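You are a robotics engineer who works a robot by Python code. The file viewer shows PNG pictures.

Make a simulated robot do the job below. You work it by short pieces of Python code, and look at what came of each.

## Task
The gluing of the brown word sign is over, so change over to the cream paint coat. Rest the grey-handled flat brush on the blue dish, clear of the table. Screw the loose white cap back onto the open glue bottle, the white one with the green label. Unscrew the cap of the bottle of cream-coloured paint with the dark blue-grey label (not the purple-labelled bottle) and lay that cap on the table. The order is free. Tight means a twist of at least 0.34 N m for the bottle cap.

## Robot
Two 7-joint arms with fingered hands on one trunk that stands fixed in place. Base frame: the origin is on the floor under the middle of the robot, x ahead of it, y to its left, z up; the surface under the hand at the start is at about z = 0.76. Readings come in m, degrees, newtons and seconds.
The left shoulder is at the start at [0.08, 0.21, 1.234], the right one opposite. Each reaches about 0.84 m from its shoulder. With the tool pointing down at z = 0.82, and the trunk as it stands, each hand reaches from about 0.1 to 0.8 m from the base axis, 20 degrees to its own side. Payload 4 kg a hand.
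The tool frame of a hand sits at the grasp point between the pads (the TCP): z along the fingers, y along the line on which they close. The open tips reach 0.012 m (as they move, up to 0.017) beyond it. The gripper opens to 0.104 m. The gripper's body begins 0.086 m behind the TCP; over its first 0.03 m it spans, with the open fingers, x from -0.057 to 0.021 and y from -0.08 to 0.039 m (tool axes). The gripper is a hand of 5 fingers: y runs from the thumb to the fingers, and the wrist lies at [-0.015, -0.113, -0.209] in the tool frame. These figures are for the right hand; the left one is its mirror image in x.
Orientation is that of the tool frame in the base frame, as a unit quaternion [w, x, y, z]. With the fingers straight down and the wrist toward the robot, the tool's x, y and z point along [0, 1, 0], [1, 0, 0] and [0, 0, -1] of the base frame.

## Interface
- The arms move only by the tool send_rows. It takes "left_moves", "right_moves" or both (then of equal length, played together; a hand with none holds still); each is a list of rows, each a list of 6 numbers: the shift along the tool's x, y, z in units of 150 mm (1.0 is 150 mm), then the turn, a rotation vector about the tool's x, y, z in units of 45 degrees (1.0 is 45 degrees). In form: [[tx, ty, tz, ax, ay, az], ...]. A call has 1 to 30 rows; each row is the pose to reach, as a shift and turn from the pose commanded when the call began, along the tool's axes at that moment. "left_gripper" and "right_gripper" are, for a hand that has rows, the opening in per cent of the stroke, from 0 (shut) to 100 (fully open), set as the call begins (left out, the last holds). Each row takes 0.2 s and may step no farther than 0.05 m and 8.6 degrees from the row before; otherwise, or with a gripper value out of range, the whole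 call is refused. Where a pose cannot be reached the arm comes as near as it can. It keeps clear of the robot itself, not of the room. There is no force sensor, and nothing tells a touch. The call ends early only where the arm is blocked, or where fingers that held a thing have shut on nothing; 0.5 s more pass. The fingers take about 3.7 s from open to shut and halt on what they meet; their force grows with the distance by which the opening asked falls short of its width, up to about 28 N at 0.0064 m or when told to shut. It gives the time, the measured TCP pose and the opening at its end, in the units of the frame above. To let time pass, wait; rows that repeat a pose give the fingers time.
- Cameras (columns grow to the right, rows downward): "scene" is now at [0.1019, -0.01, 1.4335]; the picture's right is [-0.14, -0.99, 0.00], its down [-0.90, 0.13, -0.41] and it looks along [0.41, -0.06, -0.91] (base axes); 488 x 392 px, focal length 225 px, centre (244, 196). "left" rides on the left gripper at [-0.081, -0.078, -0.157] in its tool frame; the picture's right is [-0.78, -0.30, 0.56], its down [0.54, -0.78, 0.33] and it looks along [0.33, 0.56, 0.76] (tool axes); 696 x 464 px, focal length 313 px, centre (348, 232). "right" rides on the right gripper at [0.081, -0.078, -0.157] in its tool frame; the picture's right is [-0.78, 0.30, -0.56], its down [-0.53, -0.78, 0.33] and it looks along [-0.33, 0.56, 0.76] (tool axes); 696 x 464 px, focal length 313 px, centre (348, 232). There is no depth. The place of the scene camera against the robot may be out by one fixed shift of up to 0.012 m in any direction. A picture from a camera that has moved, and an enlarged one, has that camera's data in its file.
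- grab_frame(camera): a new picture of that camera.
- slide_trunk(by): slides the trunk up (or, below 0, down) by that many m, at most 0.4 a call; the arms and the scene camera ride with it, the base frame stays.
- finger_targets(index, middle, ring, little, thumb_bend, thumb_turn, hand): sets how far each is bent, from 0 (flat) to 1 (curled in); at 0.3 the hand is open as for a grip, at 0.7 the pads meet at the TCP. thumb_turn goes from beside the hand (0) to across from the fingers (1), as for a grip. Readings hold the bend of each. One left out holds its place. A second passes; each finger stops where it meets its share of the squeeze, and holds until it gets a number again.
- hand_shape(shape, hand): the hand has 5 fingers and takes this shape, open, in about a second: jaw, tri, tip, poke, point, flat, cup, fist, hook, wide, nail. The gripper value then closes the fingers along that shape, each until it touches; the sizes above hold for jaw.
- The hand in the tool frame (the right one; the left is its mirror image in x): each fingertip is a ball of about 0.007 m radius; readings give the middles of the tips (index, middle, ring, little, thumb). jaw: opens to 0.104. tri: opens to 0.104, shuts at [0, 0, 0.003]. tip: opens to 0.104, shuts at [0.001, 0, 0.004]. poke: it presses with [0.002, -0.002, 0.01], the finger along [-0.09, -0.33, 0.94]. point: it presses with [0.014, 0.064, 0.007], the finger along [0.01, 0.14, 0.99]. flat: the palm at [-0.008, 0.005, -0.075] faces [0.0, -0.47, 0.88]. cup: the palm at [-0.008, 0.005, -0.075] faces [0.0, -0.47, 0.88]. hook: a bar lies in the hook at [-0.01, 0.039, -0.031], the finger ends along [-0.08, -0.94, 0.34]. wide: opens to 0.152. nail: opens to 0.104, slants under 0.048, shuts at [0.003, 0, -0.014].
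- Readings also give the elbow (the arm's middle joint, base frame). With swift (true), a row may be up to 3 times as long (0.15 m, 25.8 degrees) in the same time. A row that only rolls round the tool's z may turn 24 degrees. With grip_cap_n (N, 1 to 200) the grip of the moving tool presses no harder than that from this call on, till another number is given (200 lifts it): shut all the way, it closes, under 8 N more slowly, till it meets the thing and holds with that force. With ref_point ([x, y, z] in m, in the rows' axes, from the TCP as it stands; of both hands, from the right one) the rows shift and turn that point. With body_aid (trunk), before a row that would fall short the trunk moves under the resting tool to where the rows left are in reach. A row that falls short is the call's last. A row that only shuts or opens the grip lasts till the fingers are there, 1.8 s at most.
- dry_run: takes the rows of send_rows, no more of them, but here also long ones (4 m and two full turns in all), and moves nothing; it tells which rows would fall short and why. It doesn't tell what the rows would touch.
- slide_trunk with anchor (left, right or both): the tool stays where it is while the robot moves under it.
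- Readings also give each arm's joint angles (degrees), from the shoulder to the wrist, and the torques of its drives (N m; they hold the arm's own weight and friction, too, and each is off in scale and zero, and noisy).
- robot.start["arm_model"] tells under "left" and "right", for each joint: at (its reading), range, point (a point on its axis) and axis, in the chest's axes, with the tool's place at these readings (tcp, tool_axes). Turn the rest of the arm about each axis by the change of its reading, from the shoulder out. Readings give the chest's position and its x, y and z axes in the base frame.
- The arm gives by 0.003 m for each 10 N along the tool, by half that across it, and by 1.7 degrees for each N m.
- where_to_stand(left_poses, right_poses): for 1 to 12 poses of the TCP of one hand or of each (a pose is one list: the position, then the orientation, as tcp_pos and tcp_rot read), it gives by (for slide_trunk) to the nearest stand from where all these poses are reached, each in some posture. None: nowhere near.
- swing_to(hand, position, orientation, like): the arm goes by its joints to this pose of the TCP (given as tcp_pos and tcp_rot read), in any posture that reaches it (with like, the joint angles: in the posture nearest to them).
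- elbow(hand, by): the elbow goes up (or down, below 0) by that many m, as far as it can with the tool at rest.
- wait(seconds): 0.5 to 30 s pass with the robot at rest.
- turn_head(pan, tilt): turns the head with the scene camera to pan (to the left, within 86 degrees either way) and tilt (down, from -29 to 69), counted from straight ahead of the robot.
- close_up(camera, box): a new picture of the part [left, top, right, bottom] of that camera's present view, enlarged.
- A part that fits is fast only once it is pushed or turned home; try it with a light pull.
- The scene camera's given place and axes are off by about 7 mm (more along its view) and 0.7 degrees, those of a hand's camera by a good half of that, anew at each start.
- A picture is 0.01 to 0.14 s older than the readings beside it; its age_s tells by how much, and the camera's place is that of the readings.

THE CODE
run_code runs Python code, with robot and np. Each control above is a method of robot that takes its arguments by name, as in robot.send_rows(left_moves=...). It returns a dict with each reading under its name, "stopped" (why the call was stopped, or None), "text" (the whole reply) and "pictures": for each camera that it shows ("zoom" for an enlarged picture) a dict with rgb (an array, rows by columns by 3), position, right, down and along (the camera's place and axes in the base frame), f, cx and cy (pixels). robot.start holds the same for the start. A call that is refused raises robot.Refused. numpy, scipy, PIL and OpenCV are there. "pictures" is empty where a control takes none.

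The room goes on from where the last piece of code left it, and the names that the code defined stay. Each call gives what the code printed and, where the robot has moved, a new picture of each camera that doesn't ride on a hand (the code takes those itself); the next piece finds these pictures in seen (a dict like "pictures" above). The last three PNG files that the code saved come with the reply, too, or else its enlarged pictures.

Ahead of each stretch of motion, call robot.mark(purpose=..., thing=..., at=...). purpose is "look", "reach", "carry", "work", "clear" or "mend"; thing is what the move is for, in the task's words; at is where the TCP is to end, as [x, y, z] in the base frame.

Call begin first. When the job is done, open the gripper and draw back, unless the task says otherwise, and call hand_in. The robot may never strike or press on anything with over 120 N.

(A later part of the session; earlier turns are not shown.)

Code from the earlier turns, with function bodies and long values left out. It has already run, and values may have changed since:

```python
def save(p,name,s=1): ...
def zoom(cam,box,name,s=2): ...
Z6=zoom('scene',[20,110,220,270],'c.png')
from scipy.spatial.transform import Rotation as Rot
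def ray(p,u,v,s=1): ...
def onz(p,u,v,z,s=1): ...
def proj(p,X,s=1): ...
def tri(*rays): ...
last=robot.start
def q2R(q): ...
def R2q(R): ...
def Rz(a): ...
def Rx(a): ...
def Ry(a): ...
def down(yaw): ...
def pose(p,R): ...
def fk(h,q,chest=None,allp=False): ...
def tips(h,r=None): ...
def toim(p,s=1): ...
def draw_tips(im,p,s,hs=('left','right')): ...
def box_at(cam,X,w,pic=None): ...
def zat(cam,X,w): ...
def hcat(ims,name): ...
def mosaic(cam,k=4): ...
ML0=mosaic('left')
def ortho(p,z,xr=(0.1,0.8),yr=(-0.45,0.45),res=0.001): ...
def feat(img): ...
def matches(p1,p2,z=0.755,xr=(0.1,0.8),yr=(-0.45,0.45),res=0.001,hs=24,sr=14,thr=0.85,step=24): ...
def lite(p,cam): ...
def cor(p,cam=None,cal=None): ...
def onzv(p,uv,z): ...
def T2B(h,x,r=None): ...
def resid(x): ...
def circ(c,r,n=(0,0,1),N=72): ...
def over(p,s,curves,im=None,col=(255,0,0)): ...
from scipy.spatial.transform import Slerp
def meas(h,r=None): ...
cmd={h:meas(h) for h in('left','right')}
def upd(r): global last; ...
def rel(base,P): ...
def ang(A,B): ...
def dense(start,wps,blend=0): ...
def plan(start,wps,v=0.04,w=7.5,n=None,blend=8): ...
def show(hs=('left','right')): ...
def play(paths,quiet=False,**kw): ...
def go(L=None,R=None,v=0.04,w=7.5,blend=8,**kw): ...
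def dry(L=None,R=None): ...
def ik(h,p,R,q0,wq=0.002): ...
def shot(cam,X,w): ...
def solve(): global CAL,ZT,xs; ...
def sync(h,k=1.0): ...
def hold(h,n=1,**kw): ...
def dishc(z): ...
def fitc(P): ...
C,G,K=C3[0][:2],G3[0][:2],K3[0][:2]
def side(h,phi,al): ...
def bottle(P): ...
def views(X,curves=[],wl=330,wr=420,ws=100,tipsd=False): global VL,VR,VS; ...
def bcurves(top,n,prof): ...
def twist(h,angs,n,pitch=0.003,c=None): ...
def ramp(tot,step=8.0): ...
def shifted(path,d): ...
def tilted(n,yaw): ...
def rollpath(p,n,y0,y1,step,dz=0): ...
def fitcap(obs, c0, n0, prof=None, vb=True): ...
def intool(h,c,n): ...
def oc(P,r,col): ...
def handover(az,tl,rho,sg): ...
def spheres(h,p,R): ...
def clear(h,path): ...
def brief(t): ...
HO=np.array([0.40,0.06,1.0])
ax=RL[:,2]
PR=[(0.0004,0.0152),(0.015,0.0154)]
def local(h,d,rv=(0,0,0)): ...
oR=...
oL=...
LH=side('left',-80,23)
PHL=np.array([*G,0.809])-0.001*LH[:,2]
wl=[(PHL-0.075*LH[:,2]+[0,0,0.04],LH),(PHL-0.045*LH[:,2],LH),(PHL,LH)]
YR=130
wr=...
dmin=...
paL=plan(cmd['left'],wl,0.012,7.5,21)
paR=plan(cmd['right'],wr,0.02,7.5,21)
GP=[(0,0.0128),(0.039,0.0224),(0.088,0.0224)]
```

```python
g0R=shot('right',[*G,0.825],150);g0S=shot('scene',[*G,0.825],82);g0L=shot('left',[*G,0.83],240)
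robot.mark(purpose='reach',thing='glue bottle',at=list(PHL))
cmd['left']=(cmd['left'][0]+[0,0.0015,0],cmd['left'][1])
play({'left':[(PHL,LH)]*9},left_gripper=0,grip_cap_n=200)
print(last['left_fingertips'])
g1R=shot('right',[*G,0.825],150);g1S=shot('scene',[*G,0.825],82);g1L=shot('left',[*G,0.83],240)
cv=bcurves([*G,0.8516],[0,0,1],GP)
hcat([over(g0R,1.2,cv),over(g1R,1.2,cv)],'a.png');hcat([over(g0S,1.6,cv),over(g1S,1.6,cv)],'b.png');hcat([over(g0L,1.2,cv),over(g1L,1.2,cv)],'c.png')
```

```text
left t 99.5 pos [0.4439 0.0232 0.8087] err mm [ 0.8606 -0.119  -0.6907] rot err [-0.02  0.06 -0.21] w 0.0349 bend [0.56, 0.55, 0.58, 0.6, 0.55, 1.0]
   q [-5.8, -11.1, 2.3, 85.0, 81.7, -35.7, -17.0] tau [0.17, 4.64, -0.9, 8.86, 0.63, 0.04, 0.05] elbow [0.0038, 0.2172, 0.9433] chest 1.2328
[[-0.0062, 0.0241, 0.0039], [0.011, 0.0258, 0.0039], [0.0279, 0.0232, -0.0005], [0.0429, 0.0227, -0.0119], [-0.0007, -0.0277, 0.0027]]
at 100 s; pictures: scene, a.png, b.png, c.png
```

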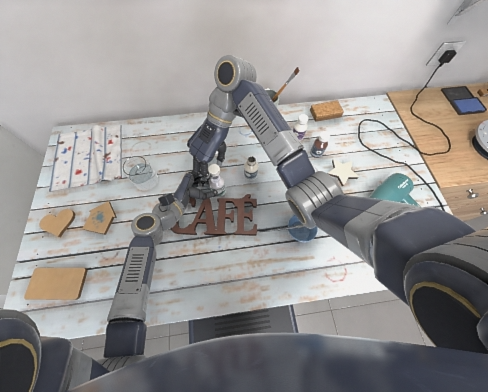

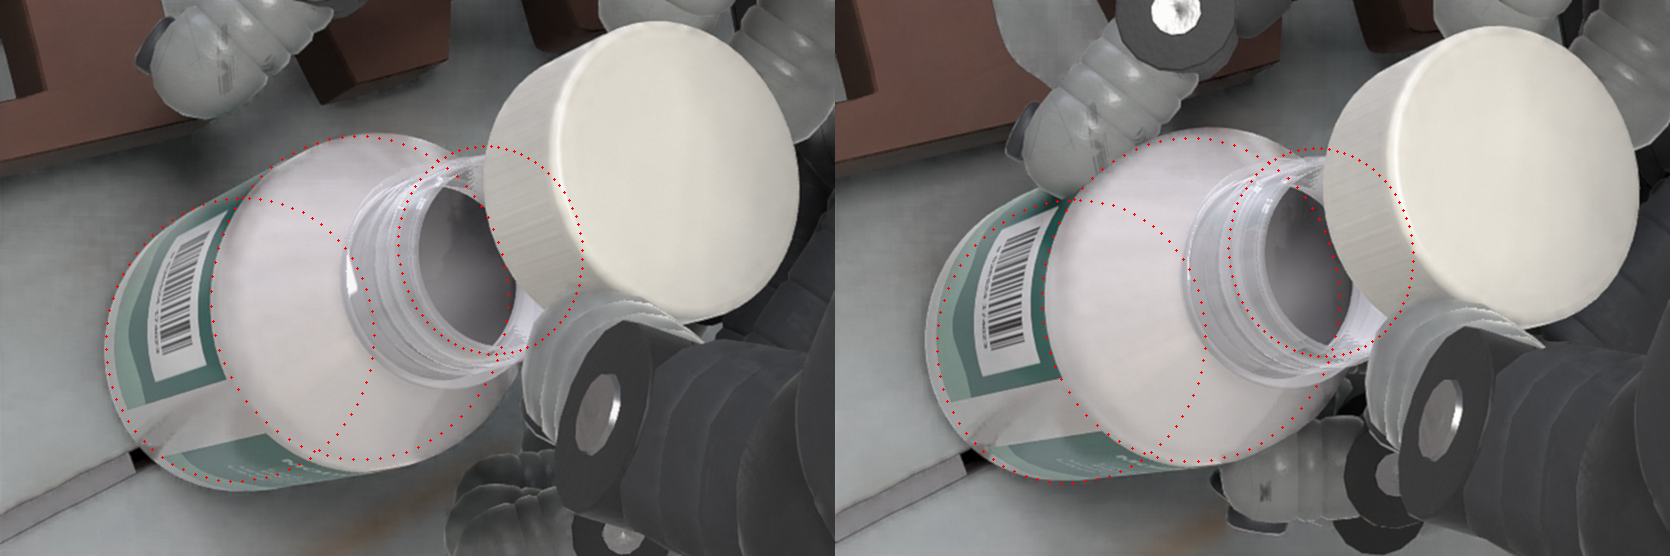

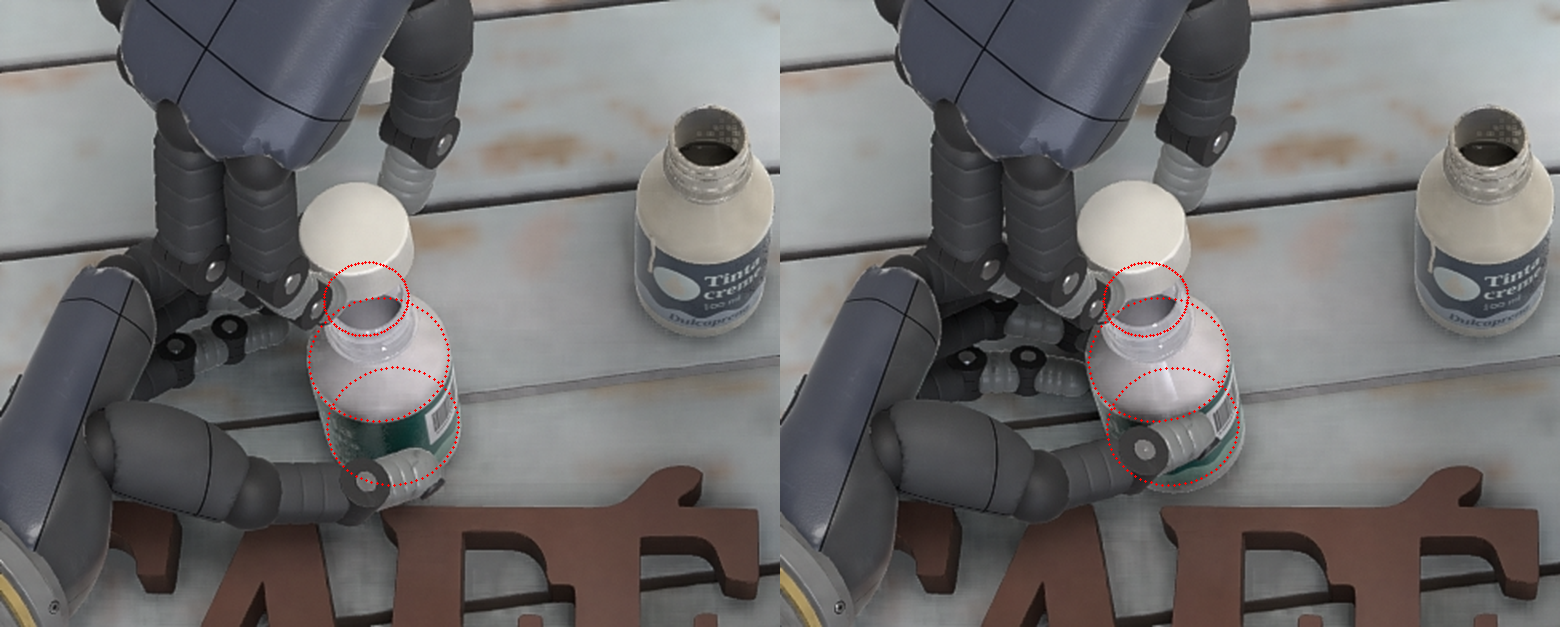

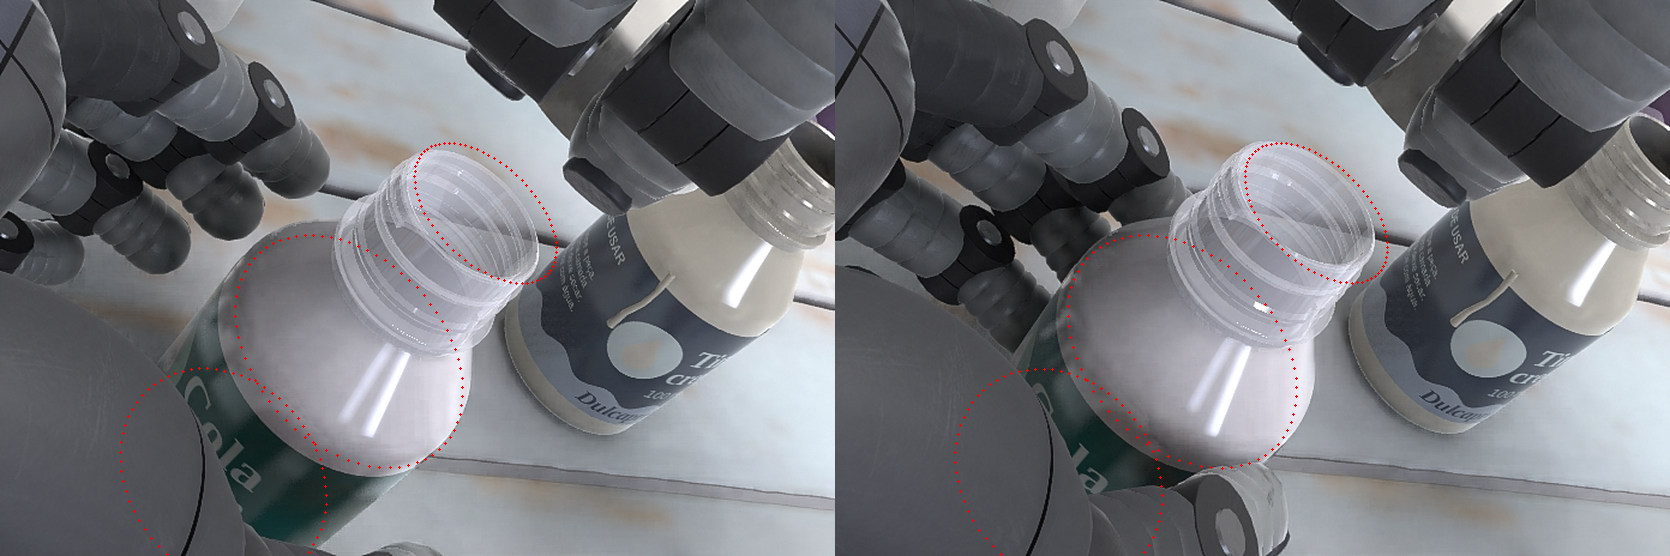

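```python
NG=np.array([0.02,0.015,1]);NG/=np.linalg.norm(NG)
M=np.array([0.4436,0.0232,0.8516])
ct=np.array([0.001,-0.0003,0])
def gp(z,yaw):
    R=tilted(NG,yaw);return (M+NG*(z-M[2])-R@ct,R)
sync('right',0.6)
robot.mark(purpose='carry',thing='loose white cap onto the glue bottle',at=list(gp(0.855,YR)[0]))
play({'right':plan(cmd['right'],[gp(0.8665,YR)],0.01)})
views([*G,0.855],[],wl=160,wr=130,ws=82)
```

```text
right t 100.6 pos [0.4439 0.0259 0.8676] err mm [-0.5709  1.6042  1.1292] rot err [ 0.22 -0.4  -0.12] w 0.025 bend [0.6, 0.62, 1.0, 1.0, 0.6, 1.0]
   q [-10.6, 43.1, -17.3, 59.5, 49.6, -108.0, -94.1] tau [0.8, 13.75, 2.17, 6.03, 0.77, 0.0, -0.01] elbow [0.2679, -0.1805, 1.002] chest 1.2328
at 101 s; pictures: scene, a.png, b.png, c.png
```

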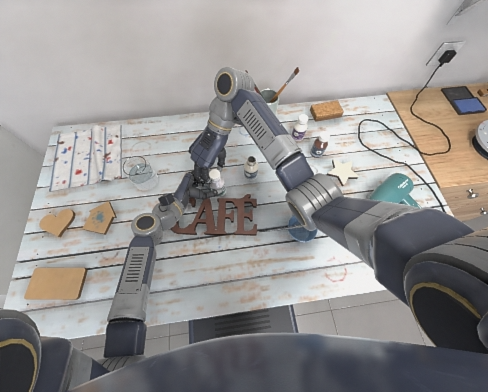

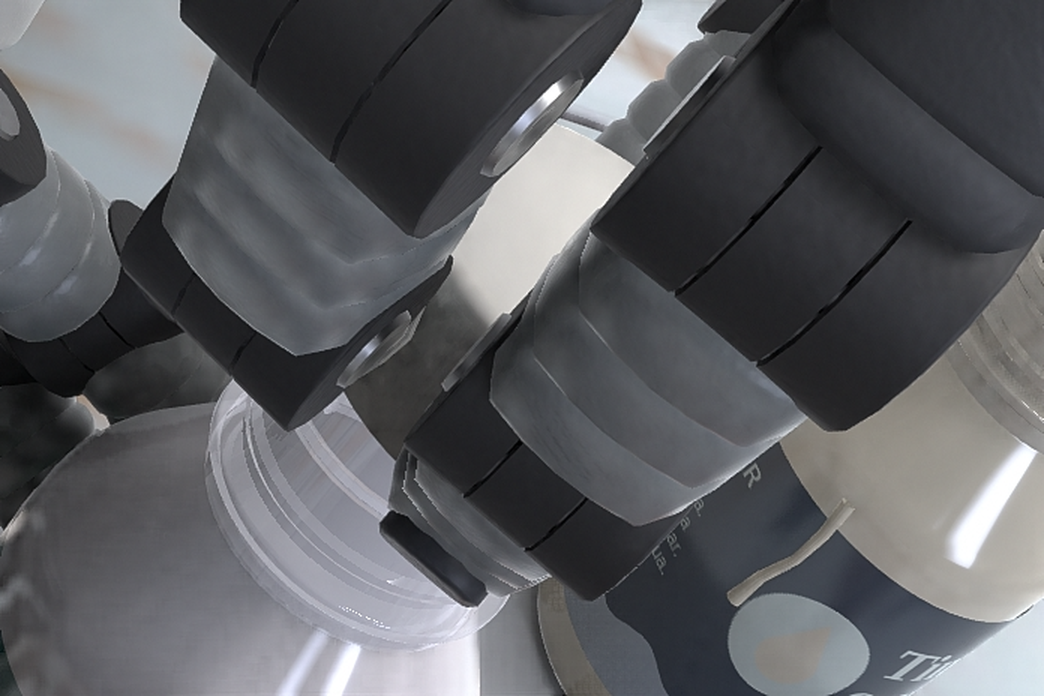

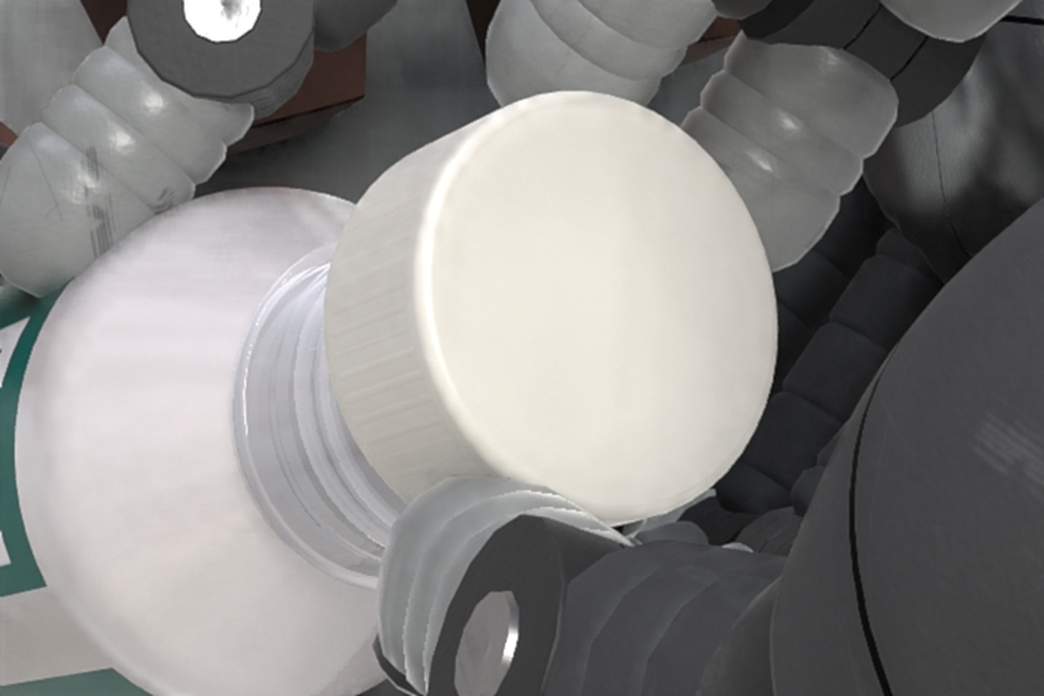

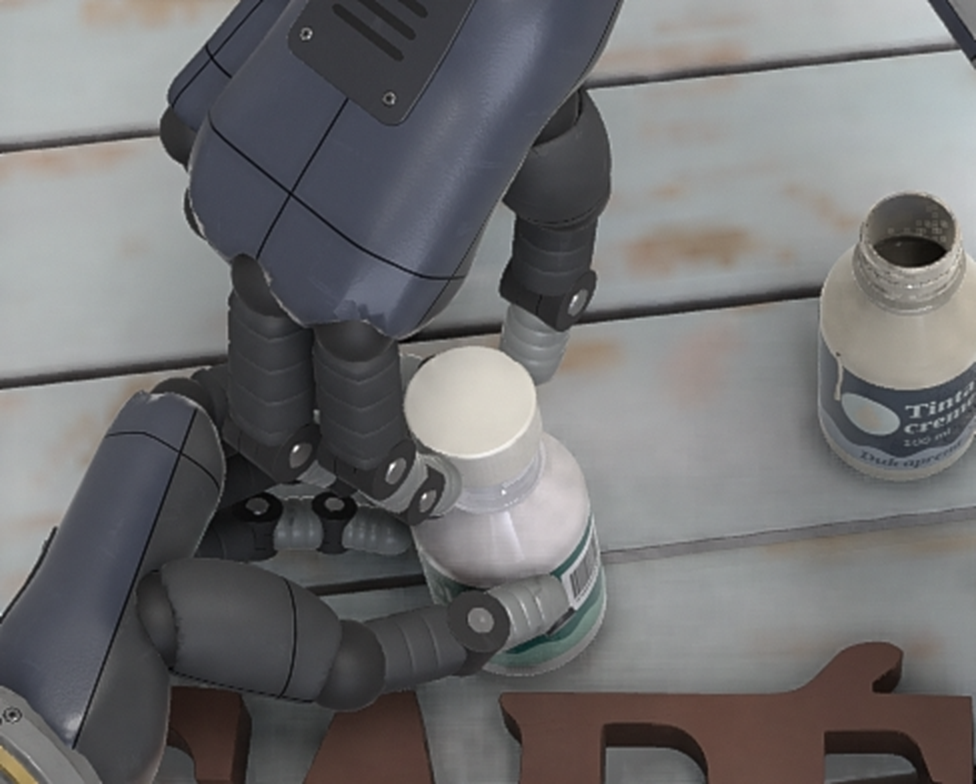

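```python
oR=[(VR,1.5,0,[(580,91),(680,128),(745,210),(778,330),(755,430),(700,495),(420,270),(440,385),(450,165)]),(VR,1.5,1,[(324,305),(338,405),(375,470),(340,240),(375,182)])]
oS=[(VS,2,0,[(472,346),(515,360),(535,395),(405,405),(422,367),(520,436),(470,457)]),(VS,2,1,[(541,440),(525,468),(490,486)])]
for o in(oR,oR+oS):
    c,n=fitcap(o,meas('right')[0],NG,PR);print('  R',intool('right',c,n),'rim',c-0.015*n)
BP=[(0,0.0121),(0.0165,0.0149),(0.039,0.0226),(0.089,0.0222)]
bR=[(VR,1.5,1,[(233,405),(245,335),(280,275),(320,248),(245,475),(285,538),(340,578)]),(VR,1.5,2,[(16,450),(27,365),(55,300),(25,530),(47,587),(110,668)])]
bS=[(VS,2,1,[(545,465),(530,494),(495,511),(465,508)]),(VS,2,2,[(590,520),(570,560),(530,580),(480,586),(445,573)]),(VS,2,3,[(606,605),(585,650),(545,673)])]
bL=[(VL,1.5,1,[(206,460),(222,530),(265,585),(330,630),(400,650),(470,640)])]
for o in(bR,bR+bS,bR+bS+bL):
    c2,n2=fitcap(o,M,NG,BP)
cv=bcurves(c,n,PR)+bcurves(c2,n2,BP)
over(VR,1.5,cv).save('a.png');over(VS,2,cv).save('b.png');over(VL,1.5,cv).save('c.png')
```

```text
rms mm 0.12 c [0.4425 0.0215 0.8721] n [ 0.0145 -0.0096  0.9998]
  R (array([ 0.004 , -0.0025, -0.0045]), array([ 0.0121, -0.0168, -0.9998])) rim [0.4423 0.0216 0.8571]
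rms mm 0.28 c [0.4423 0.0231 0.8696] n [ 0.0047 -0.0095  0.9999]
  R (array([ 0.003 , -0.0011, -0.002 ]), array([ 0.0196, -0.0105, -0.9998])) rim [0.4423 0.0232 0.8546]
rms mm 0.11 c [0.4455 0.0263 0.8472] n [0.0462 0.1305 0.9904]
rms mm 0.56 c [0.4458 0.0231 0.8509] n [0.0697 0.0428 0.9967]
rms mm 0.59 c [0.4455 0.0234 0.8502] n [0.0577 0.0493 0.9971]
at 101 s; pictures: a.png, b.png, c.png
```

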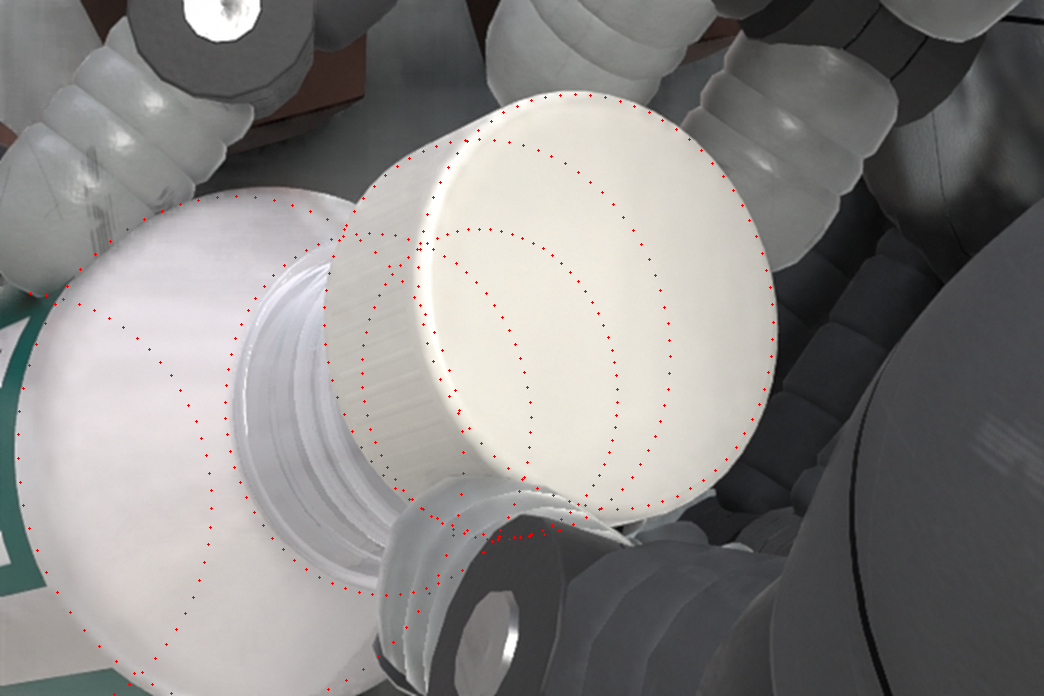

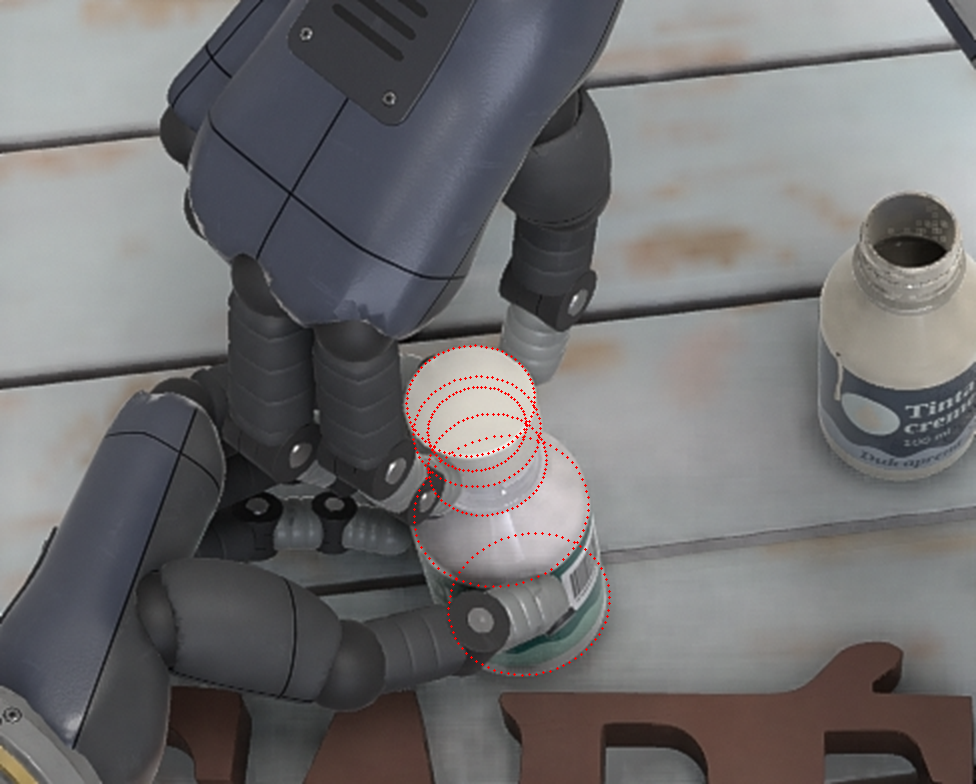

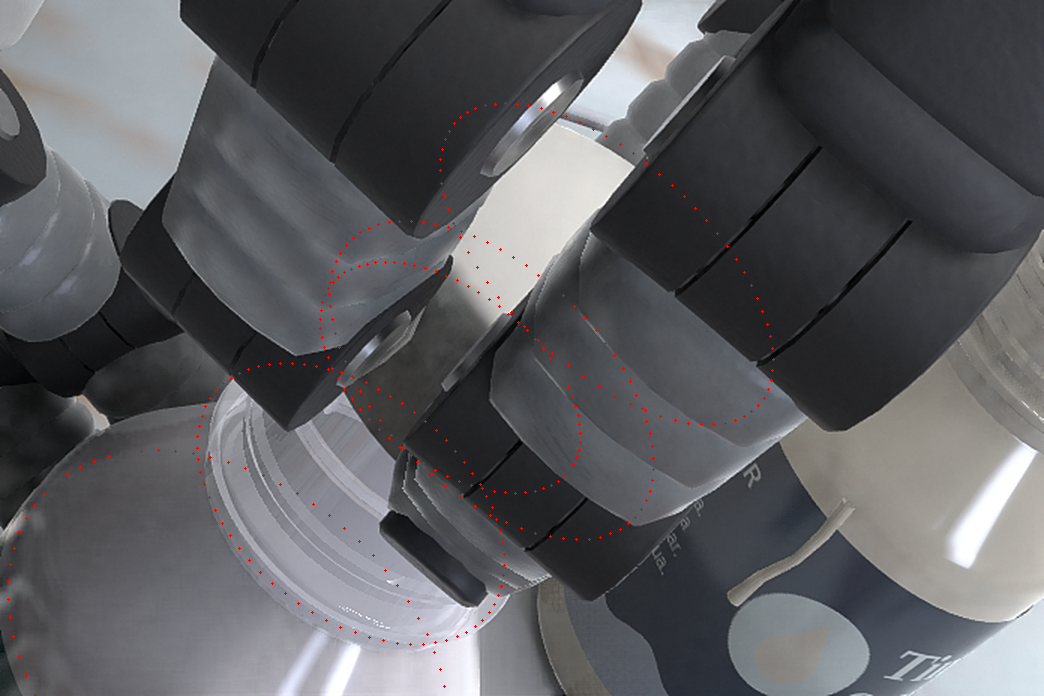

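```python
for zc in(0.834,0.836):
    for nm,o in(('R',bR),('S',bS),('L',bL)):
        pic,s,k,pts=o[0];print(zc,nm,fitc(np.array([onz(pic,u,v,zc,s) for u,v in pts])))
for zc in(0.8545,0.8565):
    for nm,o in(('R',oR),):
        pic,s,k,pts=o[1];print('caprim',zc,nm,fitc(np.array([onz(pic,u,v,zc,s) for u,v in pts])))
    for nm,o in(('R',oR),('S',oS)):
        pic,s,k,pts=o[0];print('captop',zc+0.0146,nm,fitc(np.array([onz(pic,u,v,zc+0.0146,s) for u,v in pts])))
print('mouth g1R',fitc(np.array([onz(g1R,u-835,v,0.8516,1.2) for u,v in [(1256,250),(1268,196),(1300,168),(1272,315),(1310,350),(1350,356)]])))
print('mouth g0R',fitc(np.array([onz(g0R,u,v,0.8516,1.2) for u,v in [(411,250),(423,198),(455,169),(427,315),(465,350),(505,357)]])))
print('mouth g1L',fitc(np.array([onz(g1L,u-835,v,0.8516,1.2) for u,v in [(1240,168),(1268,141),(1330,168),(1375,240),(1345,273),(1280,242)]])))
print('mouth g0L',fitc(np.array([onz(g0L,u,v,0.8516,1.2) for u,v in [(409,175),(436,149),(497,177),(540,250),(510,283),(448,251)]])))
print(last['right_fingertips'])
```

```text
0.834 R (array([0.4448, 0.0235]), np.float64(0.014843392439387556))
0.834 S (array([0.4452, 0.0223]), np.float64(0.014219934968689871))
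0.834 L (array([0.4438, 0.0231]), np.float64(0.014744463868906186))
0.836 R (array([0.4447, 0.0224]), np.float64(0.01468559993588144))
0.836 S (array([0.4441, 0.0222]), np.float64(0.014171645539626803))
0.836 L (array([0.4421, 0.0248]), np.float64(0.014481793895682264))
caprim 0.8545 R (array([0.4426, 0.0237]), np.float64(0.016027977422368195))
captop 0.8691 R (array([0.4426, 0.0233]), np.float64(0.015535871979021459))
captop 0.8691 S (array([0.4422, 0.0233]), np.float64(0.015347873445289494))
caprim 0.8565 R (array([0.4425, 0.0224]), np.float64(0.015836756267273416))
captop 0.8711 R (array([0.4425, 0.0219]), np.float64(0.01533283927015765))
captop 0.8711 S (array([0.441 , 0.0232]), np.float64(0.015292450561515826))
mouth g1R (array([0.4449, 0.0247]), np.float64(0.012296066006942847))
mouth g0R (array([0.4444, 0.0228]), np.float64(0.01224252563159504))
mouth g1L (array([0.4439, 0.024 ]), np.float64(0.01186805120922626))
mouth g0L (array([0.442, 0.025]), np.float64(0.011674242869245963))
[[0.0095, 0.0206, 0.0031], [-0.0093, 0.0175, 0.0027], [-0.025, -0.0036, -0.0657], [-0.037, -0.0062, -0.0711], [0.002, -0.0208, 0.0029]]
at 101 s; pictures: none, as the robot has not moved
```

```python
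NG=np.array([0.024,0.022,1]);NG/=np.linalg.norm(NG)
p,R=cmd['right'];rimc=p+np.array([-0.0014,-0.0026,-0.011])
Q=Rot.from_rotvec(np.cross([0.012,-0.004,1],NG)).as_matrix()
p1=rimc+Q@(p-rimc)+[0.0023,0.0001,0];R1=Q@R
play({'right':[(p1-NG*d,R1) for d in(0.0005,0.002,0.005,0.008,0.010,0.012)]})
show(['left']);print(last['right_fingertips'])
views([*G,0.85],[],wl=160,wr=130,ws=82)
```

```text
right t 102.2 pos [0.4472 0.024  0.8565] err mm [ 0.5866 -0.4172  2.1117] rot err [ 0.06 -0.23 -0.13] w 0.0252 bend [0.6, 0.63, 1.0, 1.0, 0.6, 1.0]
   q [-11.2, 44.2, -17.9, 55.6, 48.8, -106.9, -94.8] tau [1.12, 12.77, 1.89, 5.83, 0.34, 0.23, -0.08] elbow [0.271, -0.1779, 1.0048] chest 1.2329
left t 102.2 pos [0.4437 0.0228 0.8089] err mm [ 0.6606 -0.519  -0.4907] rot err [-0.01 -0.08 -0.12] w 0.0339 bend [0.56, 0.55, 0.58, 0.6, 0.55, 1.0]
   q [-5.8, -11.1, 2.2, 84.9, 81.8, -35.6, -17.1] tau [-0.12, 3.79, -1.24, 7.53, 0.24, -0.15, 0.0] elbow [0.0038, 0.2172, 0.9433] chest 1.2329
[[0.0095, 0.0206, 0.0031], [-0.0093, 0.0161, 0.003], [-0.025, -0.0036, -0.0657], [-0.037, -0.0062, -0.0711], [0.002, -0.0208, 0.0029]]
at 102 s; pictures: scene, a.png, b.png, c.png
```

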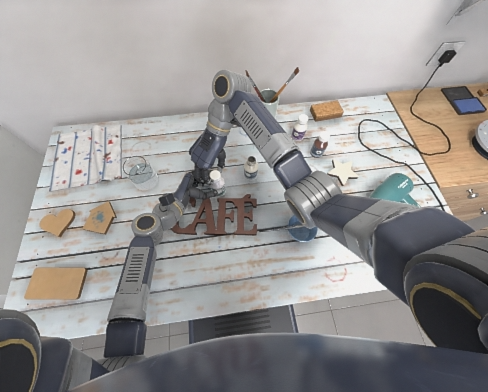

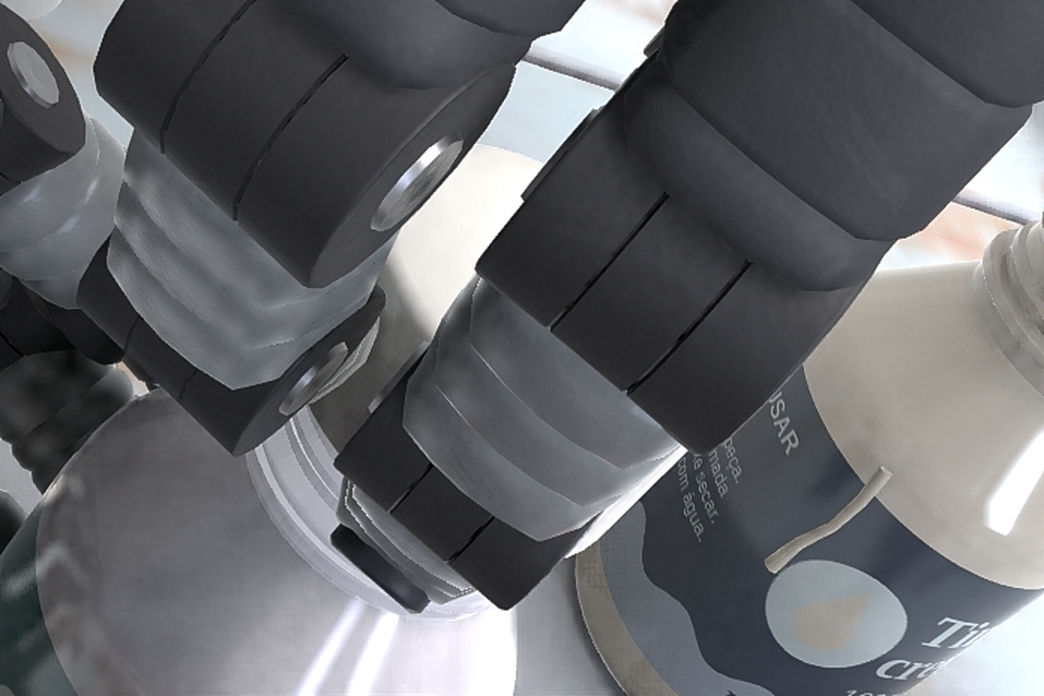

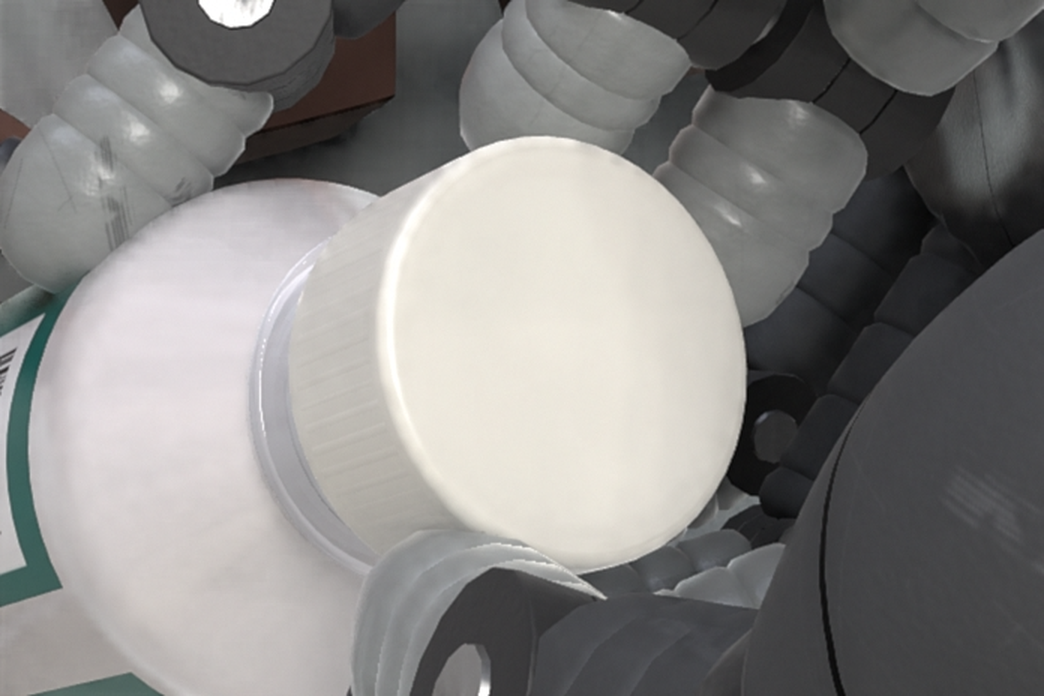

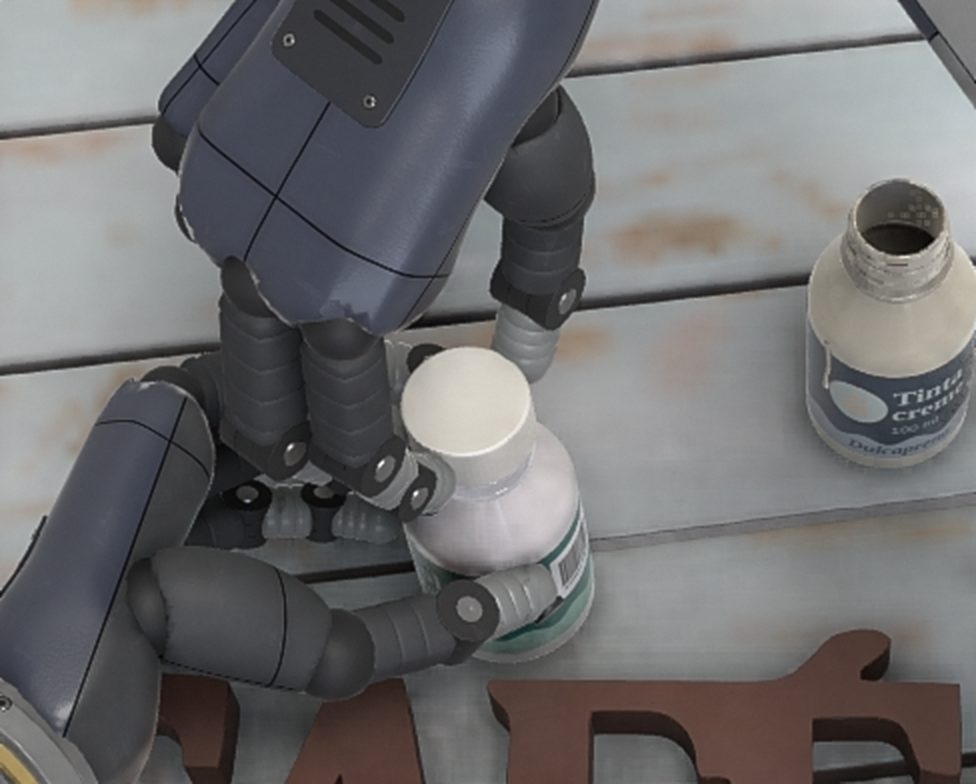

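```python
oR=[(VR,1.5,0,[(540,136),(645,172),(715,258),(746,375),(722,482),(665,545),(383,320),(405,440),(412,212)]),(VR,1.5,1,[(289,365),(302,450),(340,520),(305,280)])]
oS=[(VS,2,0,[(466,347),(510,361),(530,398),(401,407),(417,368),(515,437),(465,457)]),(VS,2,1,[(536,440),(520,468),(485,485)])]
for o in(oR,oR+oS):
    c,n=fitcap(o,meas('right')[0],NG,PR);print('  R',intool('right',c,n))
off=np.r_[(c-meas('right')[0])[:2],0]*0.7;print(off)
AXP=cmd['right'][0]+off
pa=twist('right',ramp(-145,7.5),NG,pitch=0.0035,c=AXP)
print(brief(dry(R=pa)),min(np.linalg.norm(X-Y)-r1-r2 for B_ in pa for X,r1 in spheres('left',*cmd['left']) for Y,r2 in spheres('right',*B_)),clear('right',pa))
robot.mark(purpose='work',thing='white cap on the glue bottle',at=list(pa[-1][0]))
play({'right':pa})
show(['left']);print(last['right_fingertips'])
views([*G,0.845],[],wl=200,wr=160,ws=200)
```

```text
rms mm 0.14 c [0.4452 0.0204 0.8625] n [0.0247 0.0068 0.9997]
  R (array([ 0.0041, -0.0015, -0.0058]), array([ 0.0239, -0.0233, -0.9994]))
rms mm 0.42 c [0.4448 0.0223 0.8591] n [-0.0009  0.0022  1.    ]
  R (array([ 0.003 ,  0.0003, -0.0024]), array([ 0.0464, -0.0104, -0.9989]))
[-0.0017 -0.0012  0.    ]
every row is in reach 0.0038858635941051607 {'glue': -0.007, 'cream': 0.041, 'jar': 0.125, 'brown': 0.262, 'purple': 0.248, 'cup': 0.115, 'dish': 0.197, 'dryer': 0.318, 'table': 0.077}
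right t 106.9 pos [0.4449 0.0218 0.8569] err mm [0.732  0.4833 3.7953] rot err [ 0.27 -0.34 -0.2 ] w 0.0255 bend [0.61, 0.63, 1.0, 1.0, 0.59, 1.0]
   q [-32.9, 19.7, -14.1, 91.3, -26.5, -92.2, 56.7] tau [0.64, 8.89, 1.17, 5.64, -0.73, 0.76, 0.09] elbow [0.1518, -0.1688, 0.9439] chest 1.233
left t 106.9 pos [0.4436 0.0229 0.8089] err mm [ 0.5606 -0.419  -0.4907] rot err [-0.02  0.06 -0.21] w 0.0339 bend [0.56, 0.55, 0.58, 0.6, 0.55, 1.0]
   q [-5.8, -11.0, 2.3, 84.8, 81.5, -35.8, -16.7] tau [-0.3, 2.78, -1.52, 6.98, 0.29, -0.22, -0.14] elbow [0.0037, 0.2192, 0.941] chest 1.233
[[0.0096, 0.0189, 0.004], [-0.0093, 0.0161, 0.003], [-0.025, -0.0036, -0.0657], [-0.037, -0.0062, -0.0711], [-0.001, -0.021, 0.0034]]
at 107 s; pictures: scene, a.png, b.png, c.png
```

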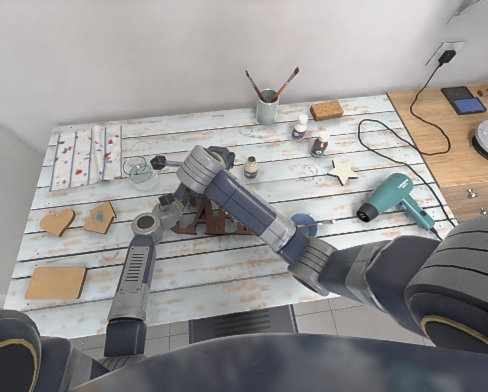

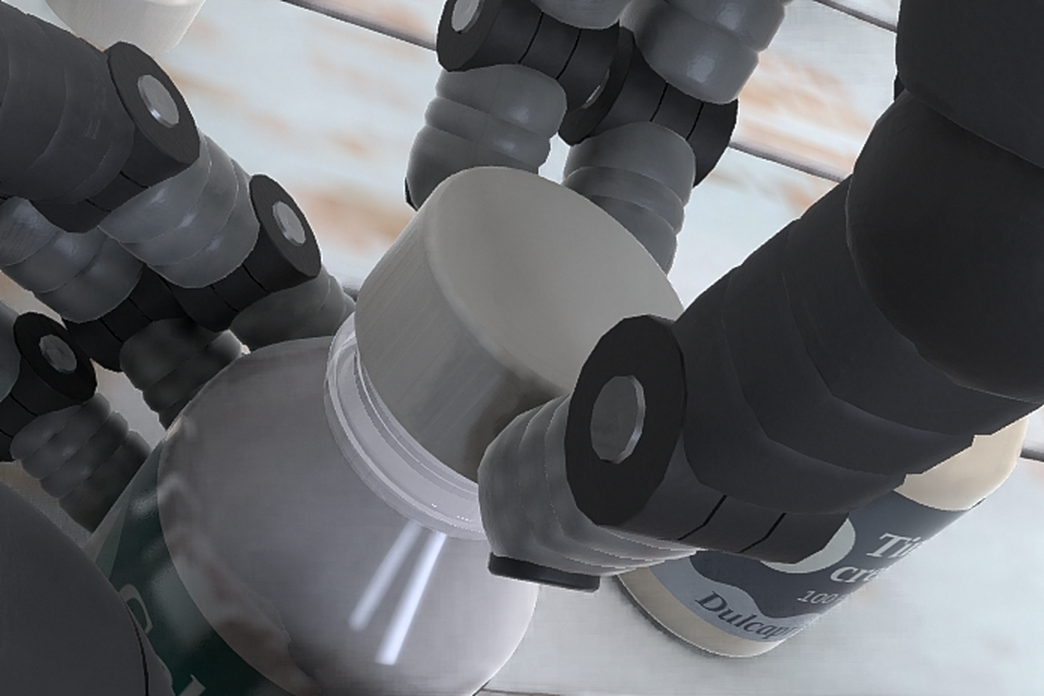

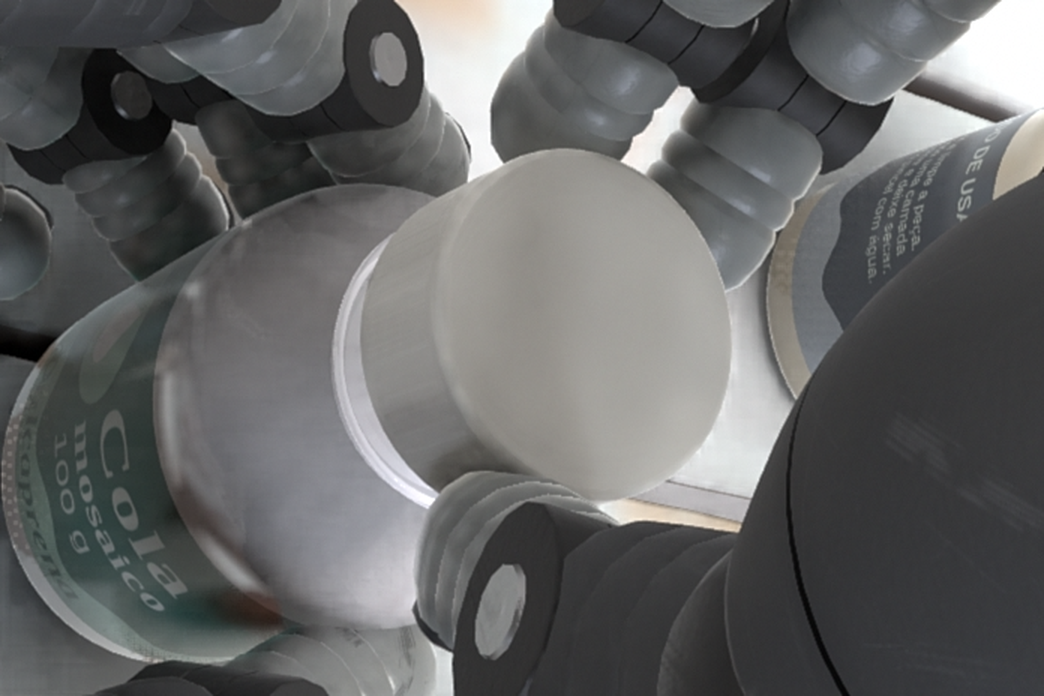

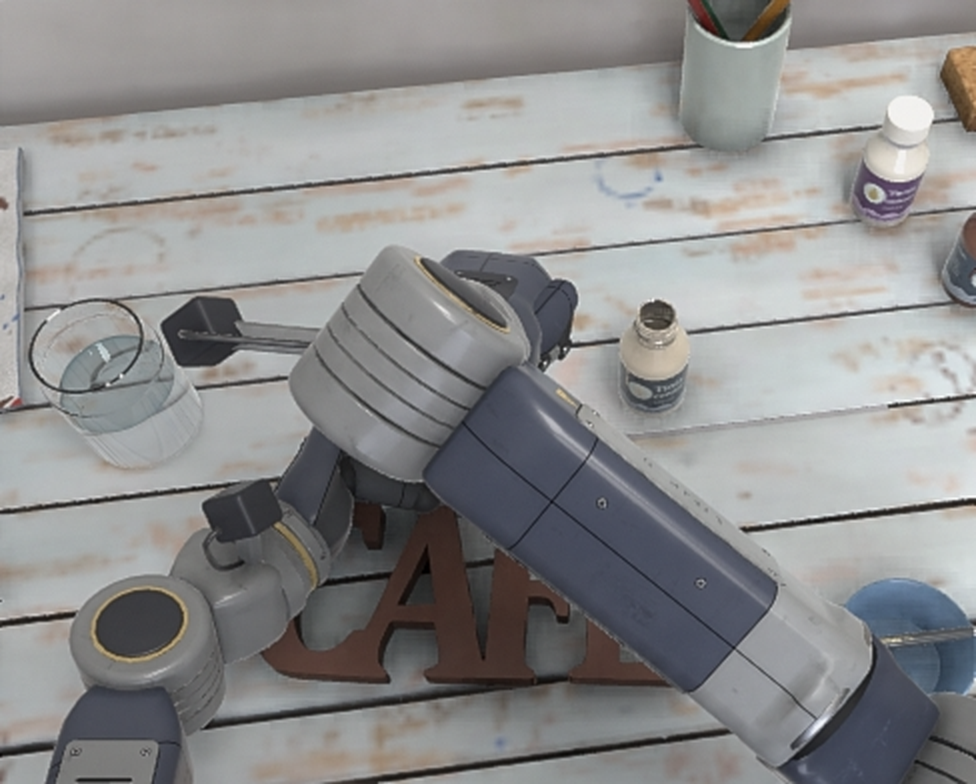

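```python
V1L=VL
hold('right',1,right_gripper=44)
GC=np.array([0.4443,0.0228,0.8525])
play({'right':[(GC,tilted(NG,-10))]+rollpath(GC,NG,-10,YR,16)})
views([*G,0.845],bcurves([0.4448,0.023,0.858],NG,PR),wl=200,wr=160,ws=82)
```

```text
right t 108.4 pos [0.4444 0.0209 0.8549] err mm [ 0.232  -0.4167  1.7953] rot err [ 0.06 -0.07 -0.1 ] w 0.0447 bend [0.52, 0.53, 0.96, 0.97, 0.52, 1.0]
   q [-32.9, 19.9, -14.1, 91.1, -26.4, -92.2, 56.6] tau [0.71, 8.85, 0.8, 6.63, -0.76, 0.46, -0.02] elbow [0.1546, -0.1695, 0.9461] chest 1.233
right t 111.1 pos [0.4462 0.0223 0.8561] err mm [ 1.9 -0.5  3.6] rot err [ 0.15 -0.31  0.35] w 0.0449 bend [0.52, 0.52, 0.95, 0.96, 0.53, 1.0]
   q [-10.1, 43.2, -18.8, 57.0, 49.7, -106.5, -95.7] tau [0.87, 12.34, 2.35, 5.88, 0.84, -0.2, 0.07] elbow [0.2687, -0.1826, 1.0032] chest 1.2335
at 111 s; pictures: scene, a.png, b.png, c.png
```

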